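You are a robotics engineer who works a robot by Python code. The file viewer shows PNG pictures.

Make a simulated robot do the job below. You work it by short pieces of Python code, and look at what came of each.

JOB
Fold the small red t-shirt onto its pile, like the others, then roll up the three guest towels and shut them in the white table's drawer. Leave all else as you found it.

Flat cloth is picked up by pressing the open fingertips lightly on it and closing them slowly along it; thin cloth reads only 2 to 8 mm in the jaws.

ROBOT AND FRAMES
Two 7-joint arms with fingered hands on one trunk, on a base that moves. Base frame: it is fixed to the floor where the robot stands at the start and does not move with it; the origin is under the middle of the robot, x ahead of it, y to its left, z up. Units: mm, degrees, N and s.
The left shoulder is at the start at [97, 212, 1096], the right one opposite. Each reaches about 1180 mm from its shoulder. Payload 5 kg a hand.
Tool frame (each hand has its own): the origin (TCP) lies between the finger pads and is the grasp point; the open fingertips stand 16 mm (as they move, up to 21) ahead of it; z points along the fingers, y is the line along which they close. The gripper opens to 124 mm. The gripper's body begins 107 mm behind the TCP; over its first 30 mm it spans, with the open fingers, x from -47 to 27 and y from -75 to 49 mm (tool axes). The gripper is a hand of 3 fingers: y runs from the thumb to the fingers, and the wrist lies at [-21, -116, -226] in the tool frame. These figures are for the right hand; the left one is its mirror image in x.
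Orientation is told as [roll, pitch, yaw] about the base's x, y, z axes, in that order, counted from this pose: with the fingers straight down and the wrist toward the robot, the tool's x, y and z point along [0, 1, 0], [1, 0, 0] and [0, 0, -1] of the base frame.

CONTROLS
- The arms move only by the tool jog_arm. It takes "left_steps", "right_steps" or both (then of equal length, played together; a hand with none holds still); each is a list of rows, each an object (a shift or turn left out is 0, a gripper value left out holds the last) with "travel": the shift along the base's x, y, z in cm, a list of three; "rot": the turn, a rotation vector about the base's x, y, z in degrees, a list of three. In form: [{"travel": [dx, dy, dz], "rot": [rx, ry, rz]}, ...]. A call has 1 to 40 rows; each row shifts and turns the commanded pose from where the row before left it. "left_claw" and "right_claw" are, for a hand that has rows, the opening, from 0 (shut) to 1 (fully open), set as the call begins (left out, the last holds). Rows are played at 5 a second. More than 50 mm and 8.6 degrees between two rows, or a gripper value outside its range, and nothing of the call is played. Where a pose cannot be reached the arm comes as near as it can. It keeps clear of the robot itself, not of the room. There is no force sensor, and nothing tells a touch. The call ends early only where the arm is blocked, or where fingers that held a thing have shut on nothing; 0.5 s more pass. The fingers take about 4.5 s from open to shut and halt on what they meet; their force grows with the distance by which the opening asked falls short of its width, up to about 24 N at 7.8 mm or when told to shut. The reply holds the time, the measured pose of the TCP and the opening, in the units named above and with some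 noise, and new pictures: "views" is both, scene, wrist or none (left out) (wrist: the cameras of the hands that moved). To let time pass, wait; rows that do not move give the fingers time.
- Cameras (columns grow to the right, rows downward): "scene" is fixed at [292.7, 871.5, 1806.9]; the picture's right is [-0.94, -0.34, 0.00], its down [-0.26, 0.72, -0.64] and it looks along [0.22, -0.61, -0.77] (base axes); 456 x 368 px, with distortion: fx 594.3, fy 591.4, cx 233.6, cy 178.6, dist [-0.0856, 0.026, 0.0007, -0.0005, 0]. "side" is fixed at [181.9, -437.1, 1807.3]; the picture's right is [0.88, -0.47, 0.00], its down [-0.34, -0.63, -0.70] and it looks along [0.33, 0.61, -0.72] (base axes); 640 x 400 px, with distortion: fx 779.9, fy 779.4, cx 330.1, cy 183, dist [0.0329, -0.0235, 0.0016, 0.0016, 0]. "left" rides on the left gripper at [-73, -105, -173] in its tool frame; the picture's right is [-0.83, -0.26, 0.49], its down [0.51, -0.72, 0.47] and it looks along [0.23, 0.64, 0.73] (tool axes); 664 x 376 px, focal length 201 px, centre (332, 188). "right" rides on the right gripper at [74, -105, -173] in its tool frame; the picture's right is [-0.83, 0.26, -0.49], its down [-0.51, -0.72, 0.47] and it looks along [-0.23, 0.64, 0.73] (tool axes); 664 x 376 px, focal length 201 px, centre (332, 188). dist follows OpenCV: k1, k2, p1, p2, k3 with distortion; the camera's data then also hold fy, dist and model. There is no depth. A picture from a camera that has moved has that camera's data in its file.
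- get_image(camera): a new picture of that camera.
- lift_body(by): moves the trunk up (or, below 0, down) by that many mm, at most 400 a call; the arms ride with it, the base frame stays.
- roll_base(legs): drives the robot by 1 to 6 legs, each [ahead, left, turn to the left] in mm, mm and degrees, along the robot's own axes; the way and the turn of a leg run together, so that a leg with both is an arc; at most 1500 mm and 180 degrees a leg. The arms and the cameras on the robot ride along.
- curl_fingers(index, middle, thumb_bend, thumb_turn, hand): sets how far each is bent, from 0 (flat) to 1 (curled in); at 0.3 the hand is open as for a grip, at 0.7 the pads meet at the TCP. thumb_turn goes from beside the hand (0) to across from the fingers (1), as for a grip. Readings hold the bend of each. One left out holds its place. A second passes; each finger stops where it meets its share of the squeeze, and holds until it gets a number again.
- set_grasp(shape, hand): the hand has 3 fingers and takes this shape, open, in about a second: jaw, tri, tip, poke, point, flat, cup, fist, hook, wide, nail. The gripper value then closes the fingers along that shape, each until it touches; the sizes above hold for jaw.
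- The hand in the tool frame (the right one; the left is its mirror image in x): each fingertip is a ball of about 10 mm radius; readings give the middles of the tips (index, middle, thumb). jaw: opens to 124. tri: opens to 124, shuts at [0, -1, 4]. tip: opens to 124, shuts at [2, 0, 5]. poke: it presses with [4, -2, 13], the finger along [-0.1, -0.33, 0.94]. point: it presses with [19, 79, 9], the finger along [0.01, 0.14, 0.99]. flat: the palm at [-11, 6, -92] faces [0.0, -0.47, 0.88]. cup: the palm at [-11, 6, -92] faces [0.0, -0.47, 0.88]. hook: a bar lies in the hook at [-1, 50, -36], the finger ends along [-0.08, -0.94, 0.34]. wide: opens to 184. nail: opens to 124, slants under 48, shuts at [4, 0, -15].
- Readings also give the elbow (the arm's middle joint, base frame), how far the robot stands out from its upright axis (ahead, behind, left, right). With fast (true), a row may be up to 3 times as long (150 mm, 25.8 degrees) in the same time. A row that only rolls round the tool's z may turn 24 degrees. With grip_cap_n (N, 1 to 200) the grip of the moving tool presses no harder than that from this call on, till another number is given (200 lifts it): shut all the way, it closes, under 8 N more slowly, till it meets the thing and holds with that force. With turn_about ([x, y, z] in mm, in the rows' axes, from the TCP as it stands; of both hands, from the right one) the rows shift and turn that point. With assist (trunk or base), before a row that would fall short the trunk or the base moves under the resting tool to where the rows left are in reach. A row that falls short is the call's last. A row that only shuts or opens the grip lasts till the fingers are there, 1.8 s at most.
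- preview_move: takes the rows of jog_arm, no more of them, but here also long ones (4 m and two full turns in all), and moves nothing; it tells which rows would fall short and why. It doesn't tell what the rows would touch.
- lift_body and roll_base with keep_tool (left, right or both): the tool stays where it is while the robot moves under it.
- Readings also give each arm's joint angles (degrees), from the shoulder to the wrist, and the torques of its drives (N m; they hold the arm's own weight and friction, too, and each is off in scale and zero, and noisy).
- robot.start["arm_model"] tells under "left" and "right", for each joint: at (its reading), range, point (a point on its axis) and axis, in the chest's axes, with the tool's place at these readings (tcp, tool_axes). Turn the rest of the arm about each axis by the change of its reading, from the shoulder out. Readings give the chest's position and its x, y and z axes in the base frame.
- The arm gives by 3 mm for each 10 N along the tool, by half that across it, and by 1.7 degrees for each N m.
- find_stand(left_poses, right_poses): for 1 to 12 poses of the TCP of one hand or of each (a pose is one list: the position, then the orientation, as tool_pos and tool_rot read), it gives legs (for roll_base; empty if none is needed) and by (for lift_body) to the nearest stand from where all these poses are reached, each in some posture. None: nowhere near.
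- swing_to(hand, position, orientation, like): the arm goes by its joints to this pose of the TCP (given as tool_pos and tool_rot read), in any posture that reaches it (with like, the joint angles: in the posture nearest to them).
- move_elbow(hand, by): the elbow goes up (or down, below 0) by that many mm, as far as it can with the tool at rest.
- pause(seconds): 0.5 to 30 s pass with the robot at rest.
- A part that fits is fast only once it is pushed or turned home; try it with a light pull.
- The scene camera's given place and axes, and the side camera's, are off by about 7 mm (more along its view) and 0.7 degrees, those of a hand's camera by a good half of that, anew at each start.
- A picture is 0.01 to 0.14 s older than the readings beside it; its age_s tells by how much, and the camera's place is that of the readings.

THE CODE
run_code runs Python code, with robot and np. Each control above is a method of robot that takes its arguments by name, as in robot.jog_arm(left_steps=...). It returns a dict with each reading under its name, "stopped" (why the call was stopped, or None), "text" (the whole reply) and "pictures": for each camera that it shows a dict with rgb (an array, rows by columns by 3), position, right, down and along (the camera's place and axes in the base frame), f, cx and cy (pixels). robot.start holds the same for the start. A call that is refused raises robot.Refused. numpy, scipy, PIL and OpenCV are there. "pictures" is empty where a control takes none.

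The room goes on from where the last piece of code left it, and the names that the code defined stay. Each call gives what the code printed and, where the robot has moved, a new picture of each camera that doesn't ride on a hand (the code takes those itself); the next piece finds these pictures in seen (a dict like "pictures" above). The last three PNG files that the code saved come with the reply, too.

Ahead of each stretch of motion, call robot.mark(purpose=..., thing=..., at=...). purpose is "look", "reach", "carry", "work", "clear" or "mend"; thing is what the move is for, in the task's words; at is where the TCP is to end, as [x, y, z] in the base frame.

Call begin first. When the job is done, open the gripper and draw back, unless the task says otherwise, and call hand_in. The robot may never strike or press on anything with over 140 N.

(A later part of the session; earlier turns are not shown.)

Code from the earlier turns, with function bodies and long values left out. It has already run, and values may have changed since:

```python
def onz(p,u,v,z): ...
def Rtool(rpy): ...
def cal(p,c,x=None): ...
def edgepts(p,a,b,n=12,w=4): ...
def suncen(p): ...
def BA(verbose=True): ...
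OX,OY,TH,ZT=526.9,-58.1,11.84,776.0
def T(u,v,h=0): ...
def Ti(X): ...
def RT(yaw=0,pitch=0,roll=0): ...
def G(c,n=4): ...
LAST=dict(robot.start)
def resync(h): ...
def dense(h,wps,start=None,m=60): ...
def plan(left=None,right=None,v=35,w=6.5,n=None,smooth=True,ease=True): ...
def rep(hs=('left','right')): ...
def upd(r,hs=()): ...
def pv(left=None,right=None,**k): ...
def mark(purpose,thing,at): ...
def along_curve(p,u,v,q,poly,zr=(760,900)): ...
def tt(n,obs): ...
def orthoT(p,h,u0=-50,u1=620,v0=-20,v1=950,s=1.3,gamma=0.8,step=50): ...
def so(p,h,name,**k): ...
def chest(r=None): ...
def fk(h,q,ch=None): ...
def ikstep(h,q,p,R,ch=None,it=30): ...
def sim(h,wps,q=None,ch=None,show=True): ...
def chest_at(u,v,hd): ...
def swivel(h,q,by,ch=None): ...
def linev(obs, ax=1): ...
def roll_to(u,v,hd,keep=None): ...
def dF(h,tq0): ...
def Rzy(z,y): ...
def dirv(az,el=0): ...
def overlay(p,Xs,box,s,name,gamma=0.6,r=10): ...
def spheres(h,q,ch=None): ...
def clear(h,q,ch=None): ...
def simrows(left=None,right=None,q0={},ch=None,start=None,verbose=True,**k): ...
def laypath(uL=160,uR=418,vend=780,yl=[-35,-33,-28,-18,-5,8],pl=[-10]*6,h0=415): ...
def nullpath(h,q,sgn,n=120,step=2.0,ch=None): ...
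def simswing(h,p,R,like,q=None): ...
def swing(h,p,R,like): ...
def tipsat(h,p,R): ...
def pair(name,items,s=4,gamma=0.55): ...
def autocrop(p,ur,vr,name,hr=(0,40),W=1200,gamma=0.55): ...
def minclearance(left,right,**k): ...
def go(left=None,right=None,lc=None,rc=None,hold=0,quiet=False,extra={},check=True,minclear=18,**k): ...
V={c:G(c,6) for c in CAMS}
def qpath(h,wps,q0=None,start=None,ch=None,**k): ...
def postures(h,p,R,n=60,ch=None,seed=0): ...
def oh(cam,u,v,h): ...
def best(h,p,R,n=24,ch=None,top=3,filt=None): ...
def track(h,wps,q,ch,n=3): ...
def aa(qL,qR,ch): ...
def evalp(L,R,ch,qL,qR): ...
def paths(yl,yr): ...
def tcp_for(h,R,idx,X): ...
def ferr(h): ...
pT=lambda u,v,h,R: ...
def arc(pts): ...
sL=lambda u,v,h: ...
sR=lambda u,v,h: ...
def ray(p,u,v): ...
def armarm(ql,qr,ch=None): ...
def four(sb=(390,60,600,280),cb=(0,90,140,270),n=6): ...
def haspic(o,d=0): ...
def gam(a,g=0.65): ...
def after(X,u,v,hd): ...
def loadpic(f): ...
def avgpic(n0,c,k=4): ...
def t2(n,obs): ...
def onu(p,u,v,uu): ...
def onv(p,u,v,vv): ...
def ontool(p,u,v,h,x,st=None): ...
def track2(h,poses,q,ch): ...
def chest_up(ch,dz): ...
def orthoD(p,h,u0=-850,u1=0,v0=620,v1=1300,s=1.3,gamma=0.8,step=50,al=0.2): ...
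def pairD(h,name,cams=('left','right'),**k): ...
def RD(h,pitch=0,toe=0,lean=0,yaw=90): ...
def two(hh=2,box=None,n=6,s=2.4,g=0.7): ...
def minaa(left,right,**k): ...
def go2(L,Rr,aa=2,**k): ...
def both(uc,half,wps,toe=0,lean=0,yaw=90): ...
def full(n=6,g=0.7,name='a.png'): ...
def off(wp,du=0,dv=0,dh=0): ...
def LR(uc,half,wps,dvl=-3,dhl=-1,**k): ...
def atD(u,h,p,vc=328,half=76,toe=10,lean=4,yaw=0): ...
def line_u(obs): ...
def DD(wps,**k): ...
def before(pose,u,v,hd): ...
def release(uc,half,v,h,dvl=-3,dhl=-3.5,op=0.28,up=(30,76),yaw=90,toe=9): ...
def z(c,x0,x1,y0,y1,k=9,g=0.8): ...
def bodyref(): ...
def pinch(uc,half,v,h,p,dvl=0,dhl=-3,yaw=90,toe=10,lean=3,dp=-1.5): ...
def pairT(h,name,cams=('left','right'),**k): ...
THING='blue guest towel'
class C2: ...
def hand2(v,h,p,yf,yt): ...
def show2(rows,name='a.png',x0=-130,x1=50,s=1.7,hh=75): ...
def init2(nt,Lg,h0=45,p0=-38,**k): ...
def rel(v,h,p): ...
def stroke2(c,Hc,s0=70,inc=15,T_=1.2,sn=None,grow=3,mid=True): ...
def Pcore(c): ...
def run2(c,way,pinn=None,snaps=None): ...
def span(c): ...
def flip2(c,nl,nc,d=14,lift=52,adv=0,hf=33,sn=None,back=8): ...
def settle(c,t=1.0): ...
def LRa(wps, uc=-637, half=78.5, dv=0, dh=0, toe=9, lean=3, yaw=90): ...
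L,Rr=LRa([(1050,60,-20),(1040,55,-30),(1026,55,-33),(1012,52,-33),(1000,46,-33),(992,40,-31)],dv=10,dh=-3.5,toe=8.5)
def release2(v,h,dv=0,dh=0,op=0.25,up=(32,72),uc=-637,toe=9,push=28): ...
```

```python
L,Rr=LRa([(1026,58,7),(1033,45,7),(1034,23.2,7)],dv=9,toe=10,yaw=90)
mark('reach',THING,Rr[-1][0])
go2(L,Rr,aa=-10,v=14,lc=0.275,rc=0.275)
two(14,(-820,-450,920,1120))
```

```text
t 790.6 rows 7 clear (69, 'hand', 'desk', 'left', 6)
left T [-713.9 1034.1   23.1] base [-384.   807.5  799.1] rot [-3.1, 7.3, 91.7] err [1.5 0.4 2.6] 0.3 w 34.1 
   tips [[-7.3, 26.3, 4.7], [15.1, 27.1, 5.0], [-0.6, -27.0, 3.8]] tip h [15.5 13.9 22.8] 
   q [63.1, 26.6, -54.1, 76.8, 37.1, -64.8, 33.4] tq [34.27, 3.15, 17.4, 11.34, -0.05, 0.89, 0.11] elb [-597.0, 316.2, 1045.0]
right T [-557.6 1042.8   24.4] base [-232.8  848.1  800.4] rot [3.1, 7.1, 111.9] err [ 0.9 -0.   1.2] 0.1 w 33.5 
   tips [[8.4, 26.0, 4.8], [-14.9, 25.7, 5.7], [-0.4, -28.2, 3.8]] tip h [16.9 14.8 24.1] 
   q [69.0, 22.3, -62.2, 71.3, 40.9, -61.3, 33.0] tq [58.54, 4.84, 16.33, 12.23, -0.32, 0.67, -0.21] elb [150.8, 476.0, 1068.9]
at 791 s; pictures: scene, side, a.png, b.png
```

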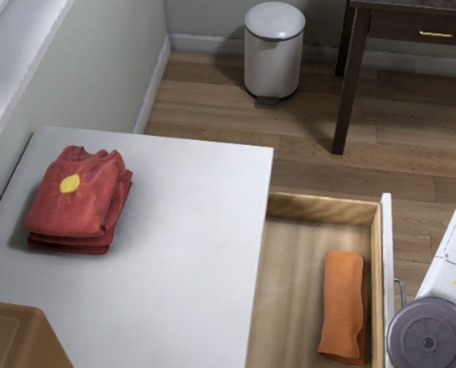

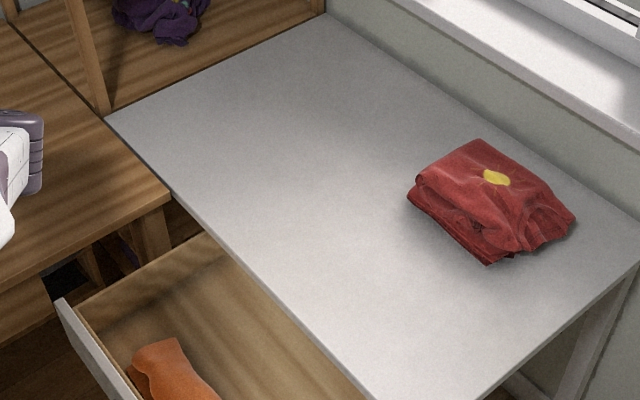

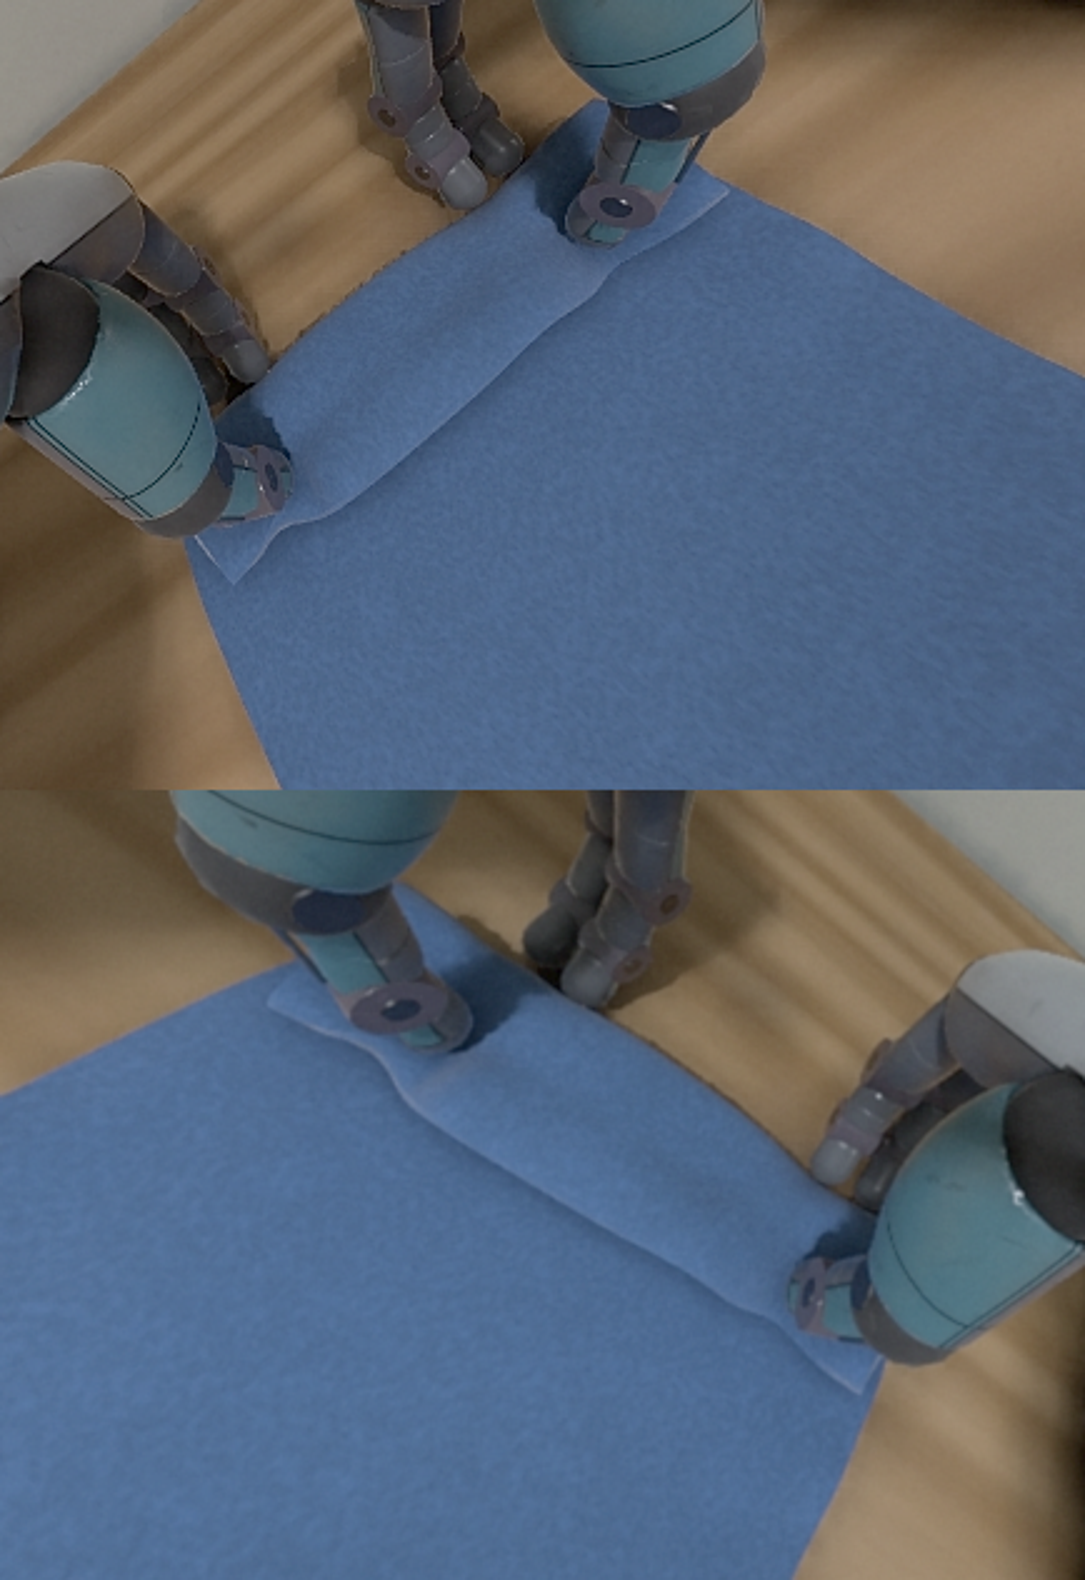

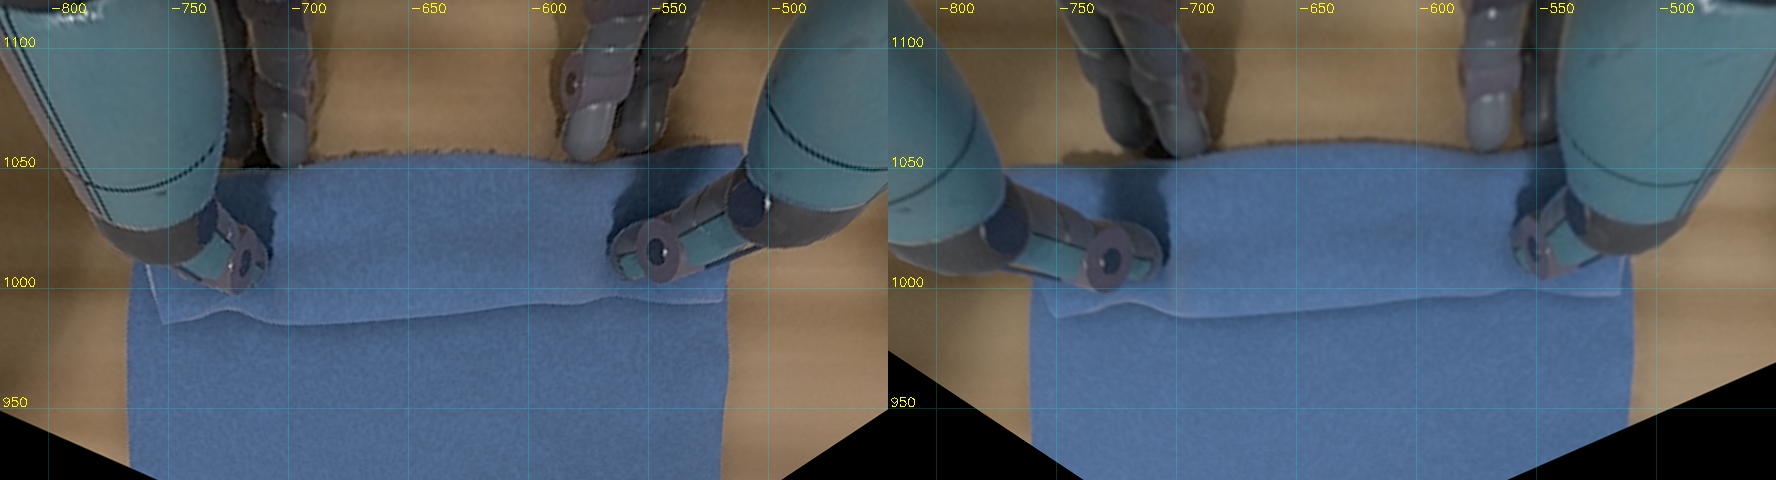

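```python
full()
pairD(8,'b.png',u0=-820,u1=-450,v0=720,v1=1100,s=2.0,gamma=0.7)
```

```text
at 791 s; pictures: a.png, b.png
```

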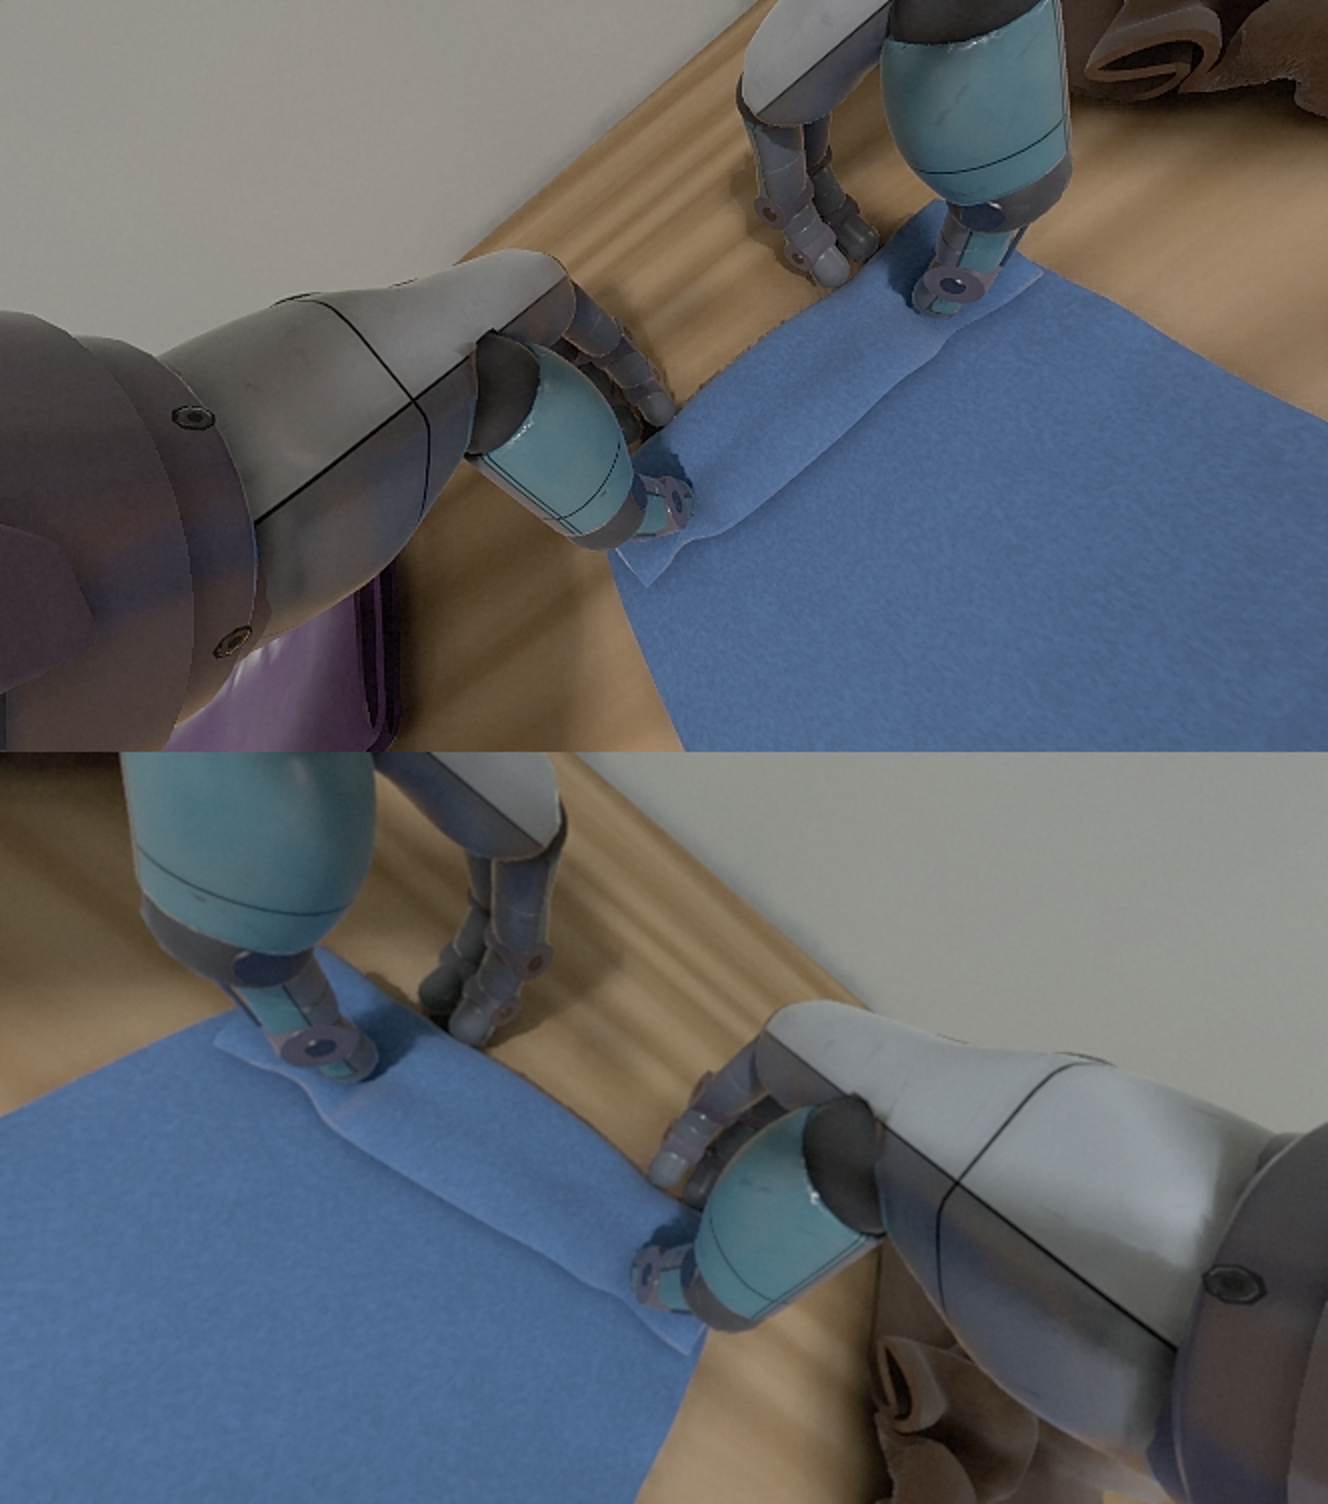

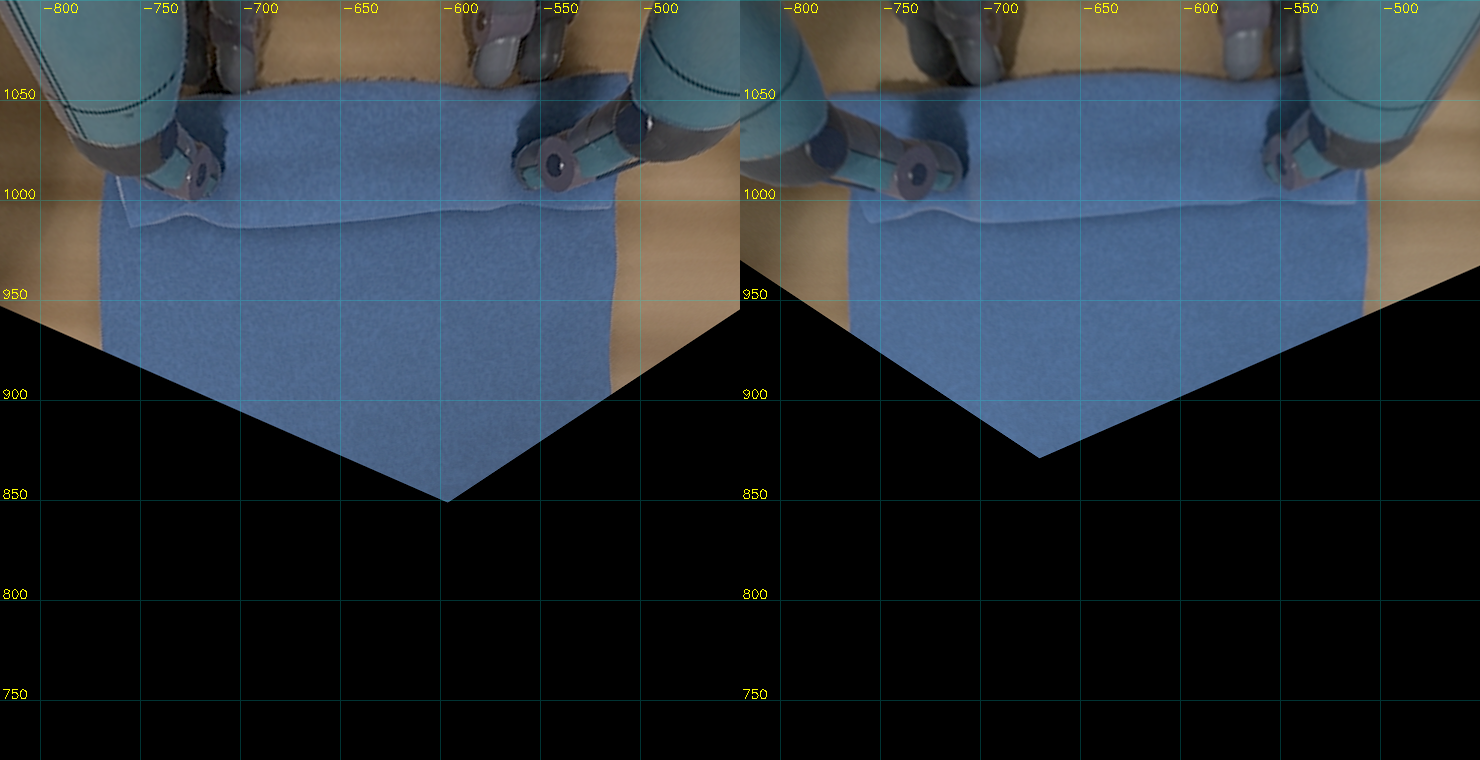

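```python
def campose(hand,pos,rot):
    p=dict(V[hand]);p0=np.array(LAST[hand+'_tool_pos']);Rn=Rtool(rot)@Rtool(LAST[hand+'_tool_rot']).T
    p['position']=Rn@(np.array(p['position'])-p0)+pos
    for k in ('right','down','along'): p[k]=Rn@np.array(p[k])
    return p
pc=campose('left',np.array([-376.3,769.8,846.4]),[-3.1,7.2,92.2])
for px in [(1085,715),(1000,786),(1060,510),(760,770)]:
    print(px,Ti(onz(pc,230+px[0]/2.5,60+px[1]/2.5,ZT+8)).round(0))
```

```text
(1085, 715) [-563.  801.    8.]
(1000, 786) [-593.  798.    8.]
(1060, 510) [-519.  836.    8.]
(760, 770) [-640.  822.    8.]
at 791 s; pictures: none, as the robot has not moved
```

```python
pinch(-637,78.5,1043,23.2,7,dvl=-9,dhl=-2.7,yaw=90,dp=-2.5)
L,Rr=LRa([(1024,45,0),(1018,66,-10)],dv=8,dh=-0.5,toe=9.5)
mark('work',THING,Rr[-1][0])
go2(L,Rr,aa=-10,v=12)
two(9,(-820,-450,880,1110))
```

```text
t 792.7 rows 8 clear (69, 'hand', 'desk', 'left', 0)
left T [-713.4 1025.1   22.8] base [-381.6  798.8  798.8] rot [-3.0, 4.6, 91.7] err [ 2.3 -0.5  2.6] 0.2 w 0.9 
   tips [[-10.0, 5.5, 4.6], [15.1, 5.2, 4.8], [-0.4, -18.2, 3.5]] tip h [18.3 16.8 20.8] 
   q [61.8, 28.3, -54.8, 80.3, 34.7, -62.9, 36.2] tq [33.11, 4.76, 17.11, 10.01, -0.32, 0.64, 0.04] elb [-606.9, 304.0, 1041.0]
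right T [-559.3 1034.6   25.3] base [-232.8  839.7  801.3] rot [3.1, 4.8, 112.0] err [-0.7 -0.6  2.4] 0.4 w 0.0 
   tips [[5.1, -0.6, 3.9], [-15.5, 2.2, 4.0], [-1.2, -19.9, 2.4]] tip h [21.7 20.3 24.5] 
   q [67.6, 23.7, -62.1, 74.8, 38.4, -60.2, 35.1] tq [55.94, 8.38, 16.4, 10.43, -0.7, -0.02, -0.42] elb [162.9, 468.0, 1061.9]
t 795.3 rows 6 clear (75, 'hand', 'desk', 'left', 0)
left T [-714.6 1017.9   63.3] base [-381.3  791.5  839.3] rot [-3.3, -10.0, 92.5] err [0.9 0.1 0. ] 0.3 w 0.0 
   tips [[-10.3, 7.5, 5.2], [15.1, 5.2, 4.8], [-2.7, -17.7, 3.8]] tip h [60.1 58.6 56.6] 
   q [56.0, 32.9, -52.0, 92.8, 20.8, -56.7, 45.3] tq [31.88, 5.52, 20.39, 12.63, -0.55, 1.13, 0.12] elb [-635.0, 256.9, 1023.8]
right T [-558.  1025.9   65.4] base [-229.7  831.5  841.4] rot [3.0, -9.8, 111.5] err [ 0.5  0.  -0.1] 0.3 w 0.0 
   tips [[8.9, 1.5, 4.3], [-16.2, 0.9, 5.0], [-0.4, -17.8, 4.1]] tip h [61.9 59.8 58.3] 
   q [62.8, 29.4, -60.3, 88.3, 23.7, -54.1, 45.5] tq [55.95, 8.56, 20.15, 13.26, -0.73, 0.89, -0.32] elb [213.1, 438.9, 1045.9]
at 795 s; pictures: scene, side, a.png, b.png
```

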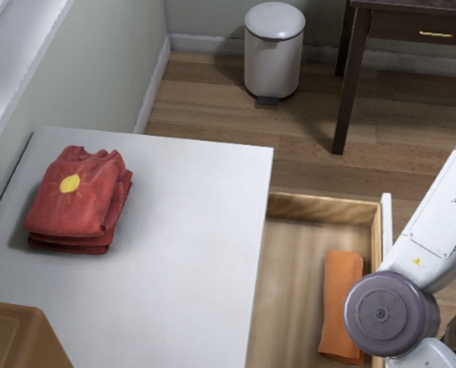

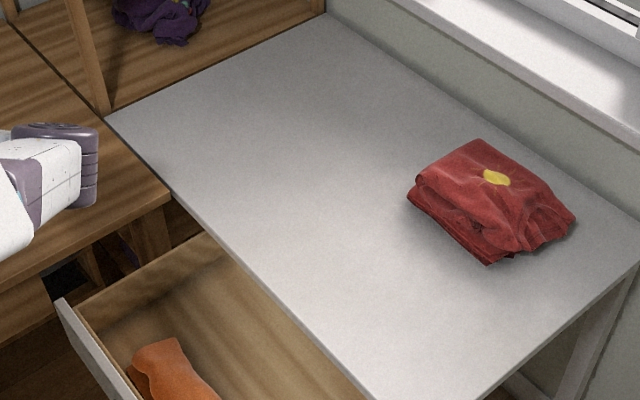

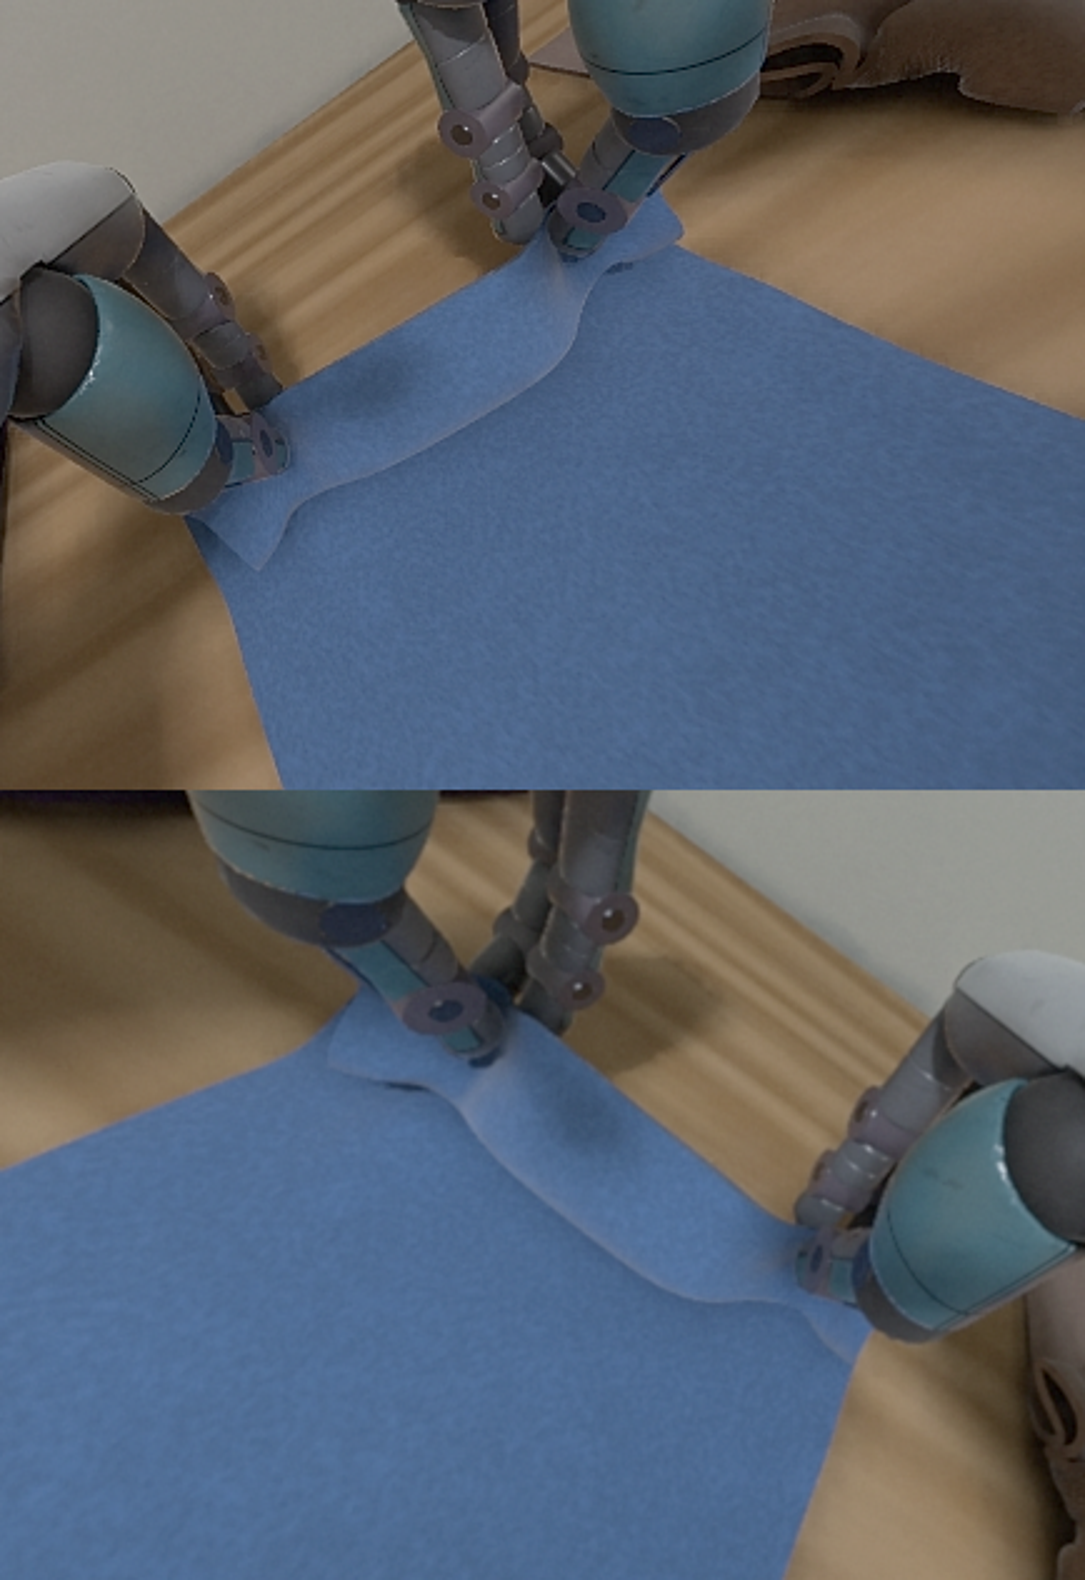

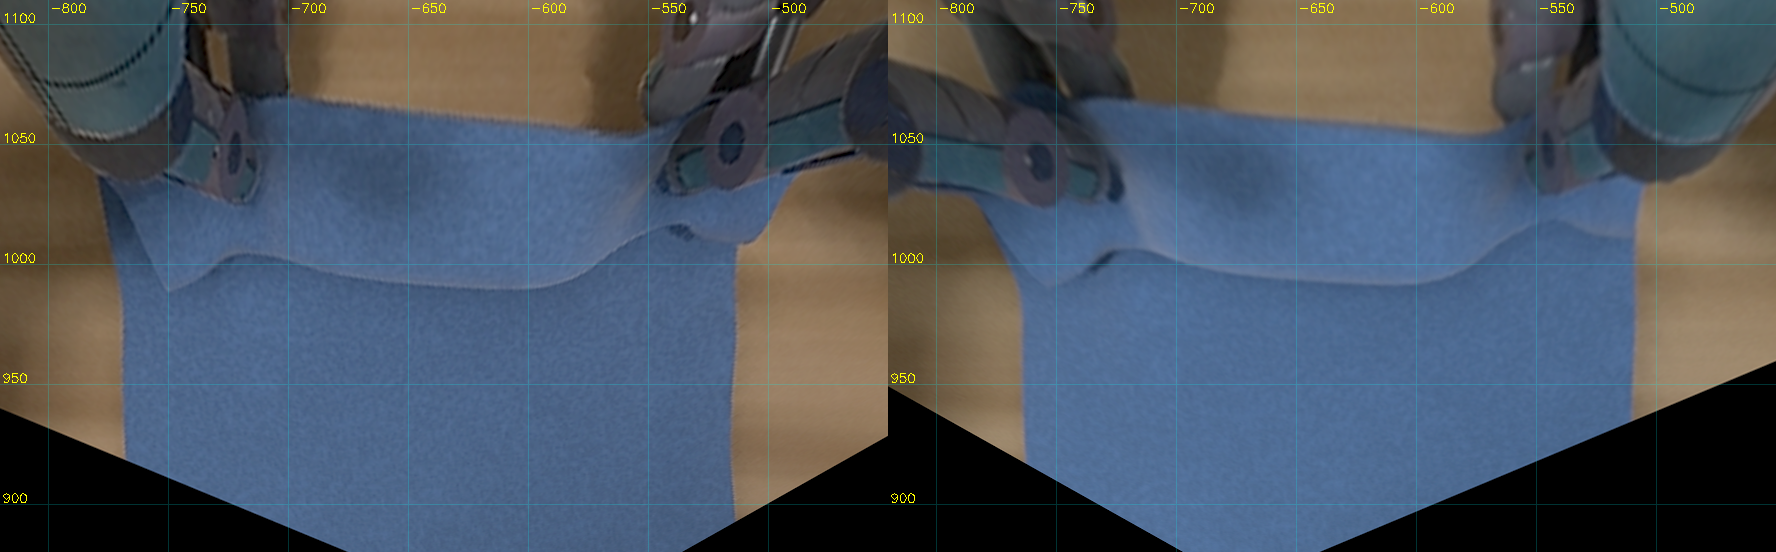

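```python
L,Rr=LRa([(1012,61,-24),(1001,59,-32),(988,59,-34),(974,56,-34),(961,50,-33),(951,42,-31)],dv=7,dh=-1,toe=8.5)
go2(L,Rr,aa=-10,v=10,w=6,minclear=12)
two(9,(-820,-450,840,1070))
```

```text
t 798.1 rows 11 clear (56, 'fore', 'towels', 'right', 6)
left T [-714.4  951.1   39.9] base [-367.5  726.2  815.9] rot [-3.3, -30.9, 93.4] err [1.  0.3 0.6] 0.3 w 0.0 
   tips [[-10.3, 7.5, 5.2], [14.7, 6.5, 4.9], [-1.7, -16.2, 4.2]] tip h [39.8 38.3 28.1] 
   q [36.2, 34.1, -45.1, 103.6, -15.2, -43.0, 62.3] tq [23.55, 7.64, 16.17, 16.56, -0.57, 0.82, 0.09] elb [-626.9, 136.1, 955.1]
right T [-558.2  957.7   40.6] base [-215.9  764.7  816.6] rot [3.2, -30.8, 110.4] err [ 0.4 -0.2 -0.4] 0.3 w 0.0 
   tips [[9.1, 2.0, 4.6], [-16.2, 0.9, 5.0], [-0.3, -17.3, 2.3]] tip h [38.1 36.  29.8] 
   q [43.0, 32.3, -52.8, 100.3, -13.7, -41.8, 63.5] tq [40.36, 11.95, 16.87, 17.27, -0.84, 0.68, -0.31] elb [256.0, 326.0, 966.8]
at 798 s; pictures: scene, side, a.png, b.png
```

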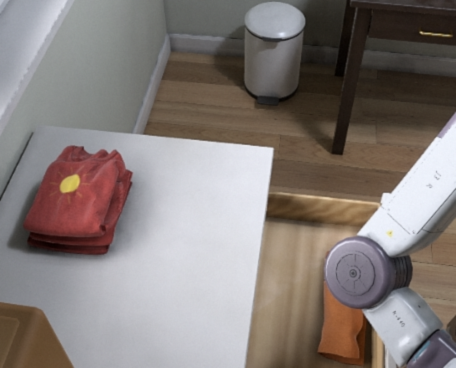

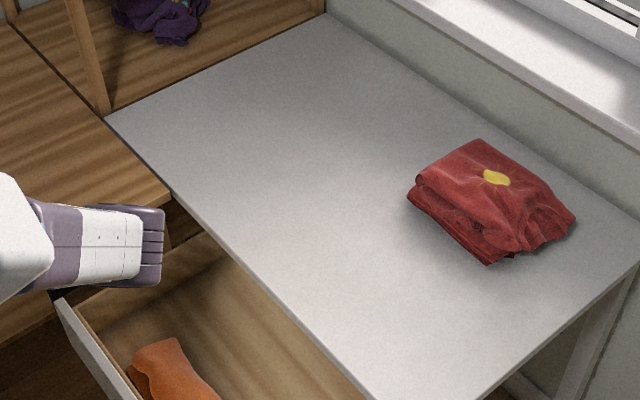

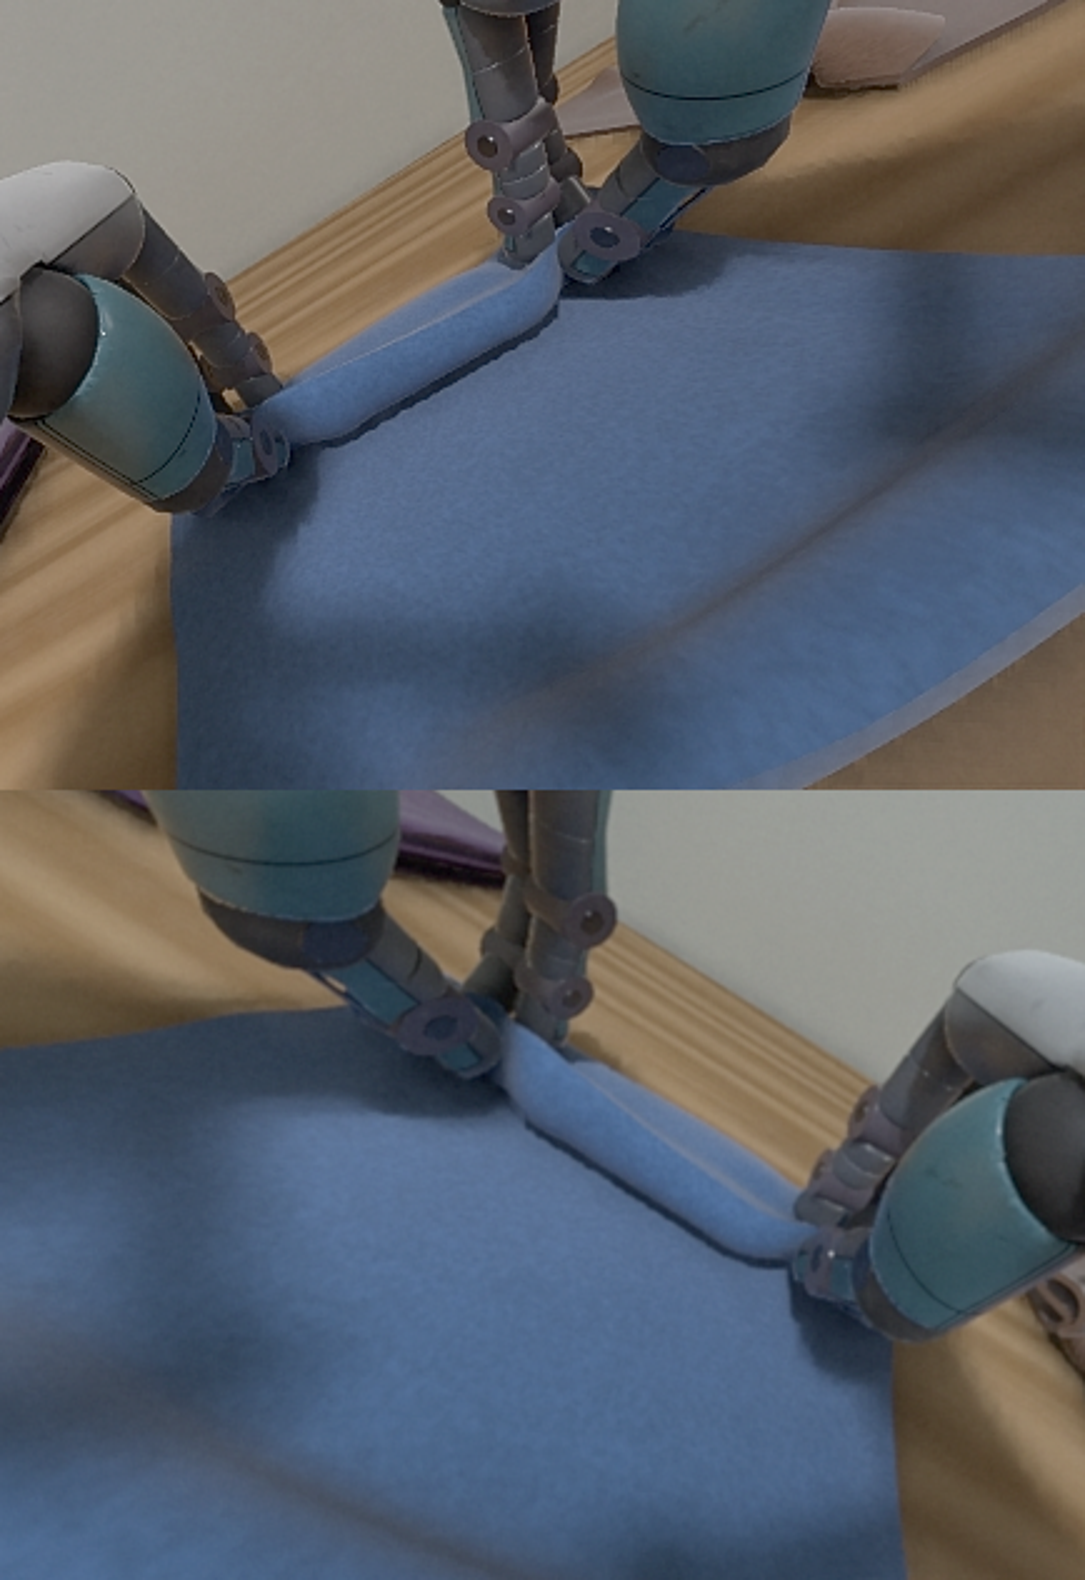

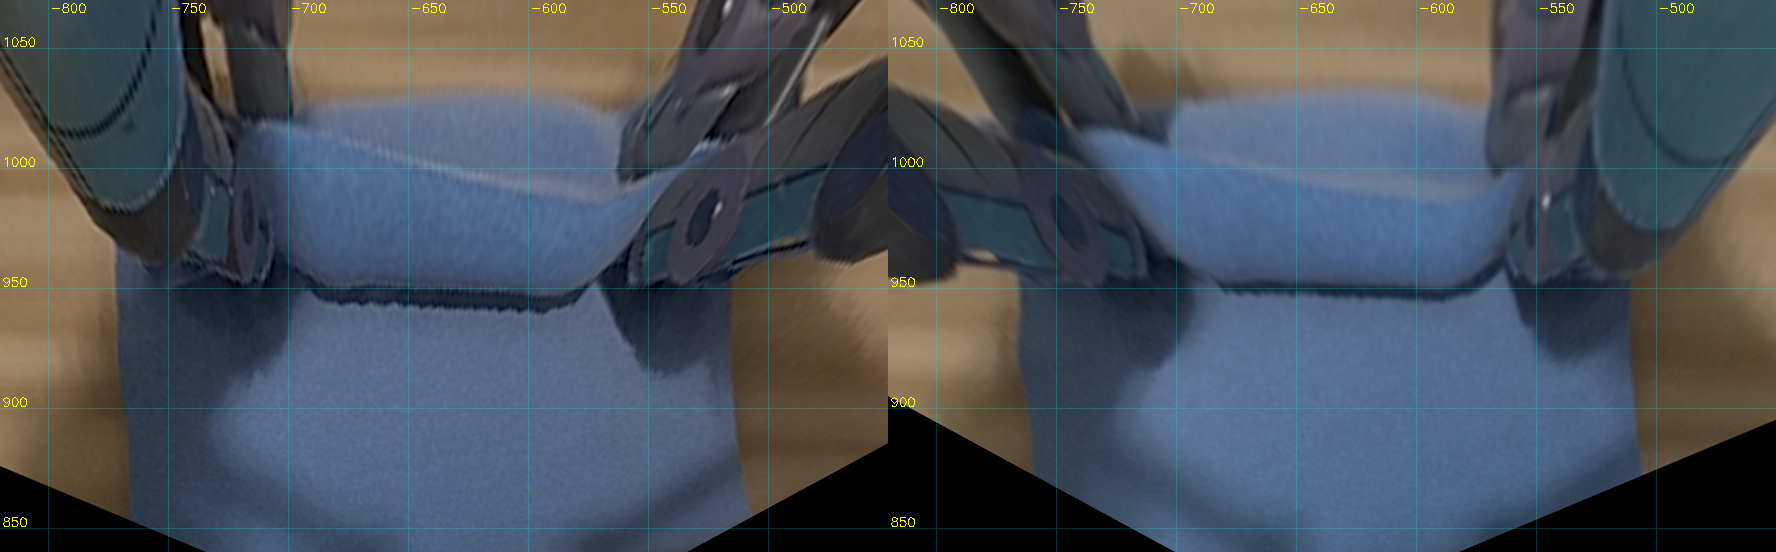

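```python
release2(951,40.5,dv=7,dh=-1,op=0.27,up=(36,76),push=33)
two(16,(-820,-450,770,1070))
```

```text
t 802.3 rows 7 clear (96, 'hand', 'desk', 'left', 0)
left T [-713.8  953.7   74.5] base [-367.4  728.8  850.5] rot [-3.2, 6.9, 92.3] err [1.7 0.  1.2] 0.2 w 33.8 
   tips [[-7.6, 26.8, 4.9], [15.2, 26.2, 5.1], [0.6, -28.2, 2.6]] tip h [66.8 65.5 75.3] 
   q [58.4, 32.8, -51.3, 95.8, 34.6, -74.2, 41.0] tq [32.12, 4.92, 20.54, 12.53, -0.23, 1.12, 0.12] elb [-637.2, 269.9, 1037.0]
right T [-557.3  958.8   75.7] base [-215.3  765.9  851.7] rot [3.0, 7.1, 111.4] err [ 1.2  0.1 -0.3] 0.1 w 34.7 
   tips [[9.0, 26.4, 4.0], [-16.0, 26.7, 5.1], [0.2, -27.8, 2.1]] tip h [68.9 66.5 77.1] 
   q [64.8, 29.6, -59.6, 91.8, 37.7, -71.4, 41.2] tq [55.49, 7.16, 20.16, 13.62, -0.66, 0.84, -0.27] elb [213.0, 449.0, 1058.9]
at 802 s; pictures: scene, side, a.png, b.png
```

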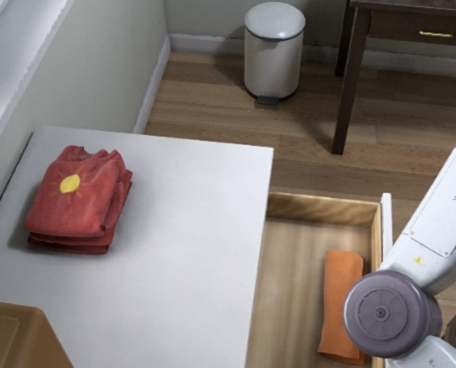

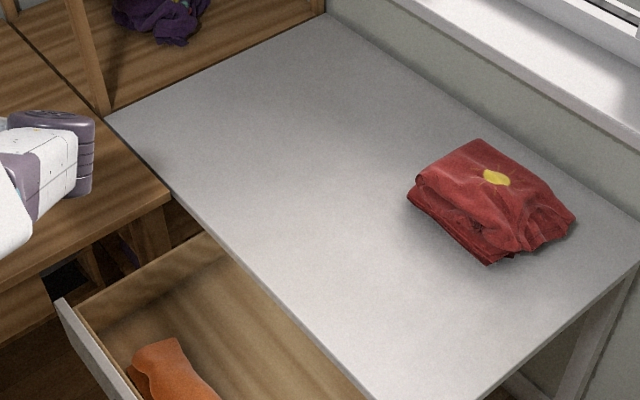

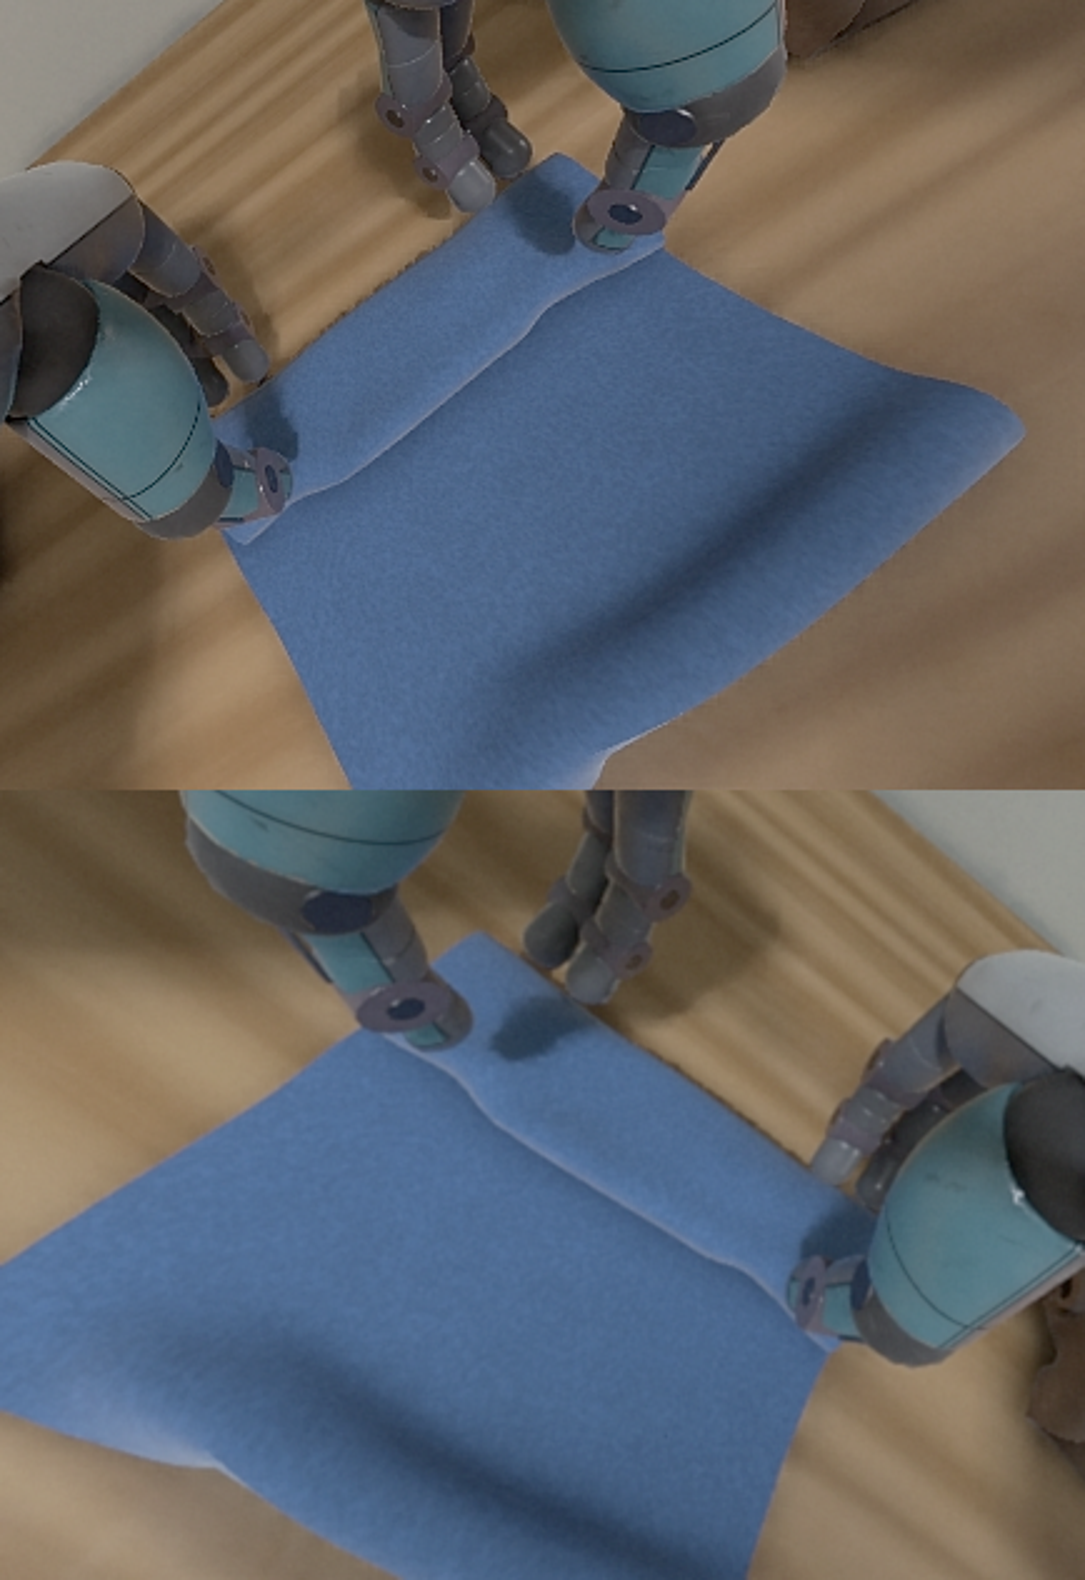

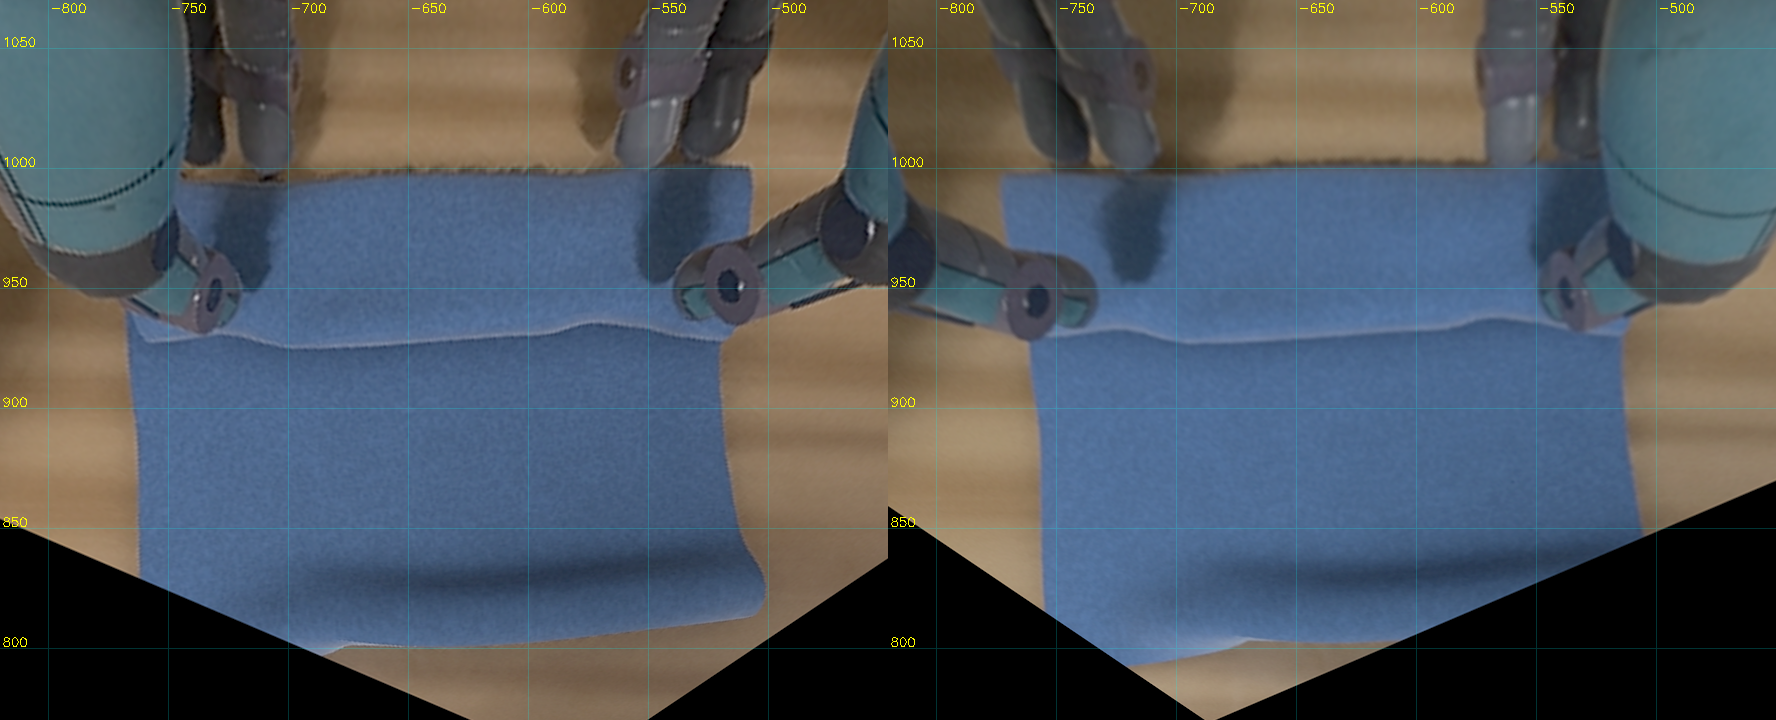

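```python
L,Rr=LRa([(974,62,9),(980.5,46,9),(980.5,24.3,9)],dv=5,toe=10,uc=-638)
mark('reach',THING,Rr[-1][0])
go2(L,Rr,aa=-10,v=14,lc=0.3,rc=0.3)
two(14,(-820,-450,860,1060))
```

```text
t 804.1 rows 7 clear (69, 'hand', 'desk', 'left', 6)
left T [-714.9  980.3   23.8] base [-373.9  754.7  799.8] rot [-3.3, 9.0, 91.9] err [1.6 0.2 2.2] 0.3 w 36.3 
   tips [[-8.1, 27.6, 4.8], [14.6, 27.5, 5.4], [0.2, -30.6, 3.6]] tip h [15.2 13.3 25. ] 
   q [58.5, 29.3, -52.0, 86.0, 35.3, -69.8, 36.6] tq [31.64, 3.13, 16.77, 11.49, 0.01, 0.89, 0.02] elb [-612.9, 283.9, 1028.0]
right T [-558.3  985.7   26. ] base [-221.8  792.1  802. ] rot [3.2, 9.2, 111.9] err [1.1 0.5 1.7] 0.3 w 38.1 
   tips [[8.0, 28.1, 5.3], [-15.9, 28.5, 4.6], [-0.5, -29.0, 2.7]] tip h [16.7 16.  27.9] 
   q [64.6, 25.7, -60.0, 81.6, 38.7, -67.1, 36.4] tq [51.55, 6.31, 16.91, 11.88, -0.1, 0.57, -0.36] elb [182.0, 452.9, 1049.2]
at 804 s; pictures: scene, side, a.png, b.png
```

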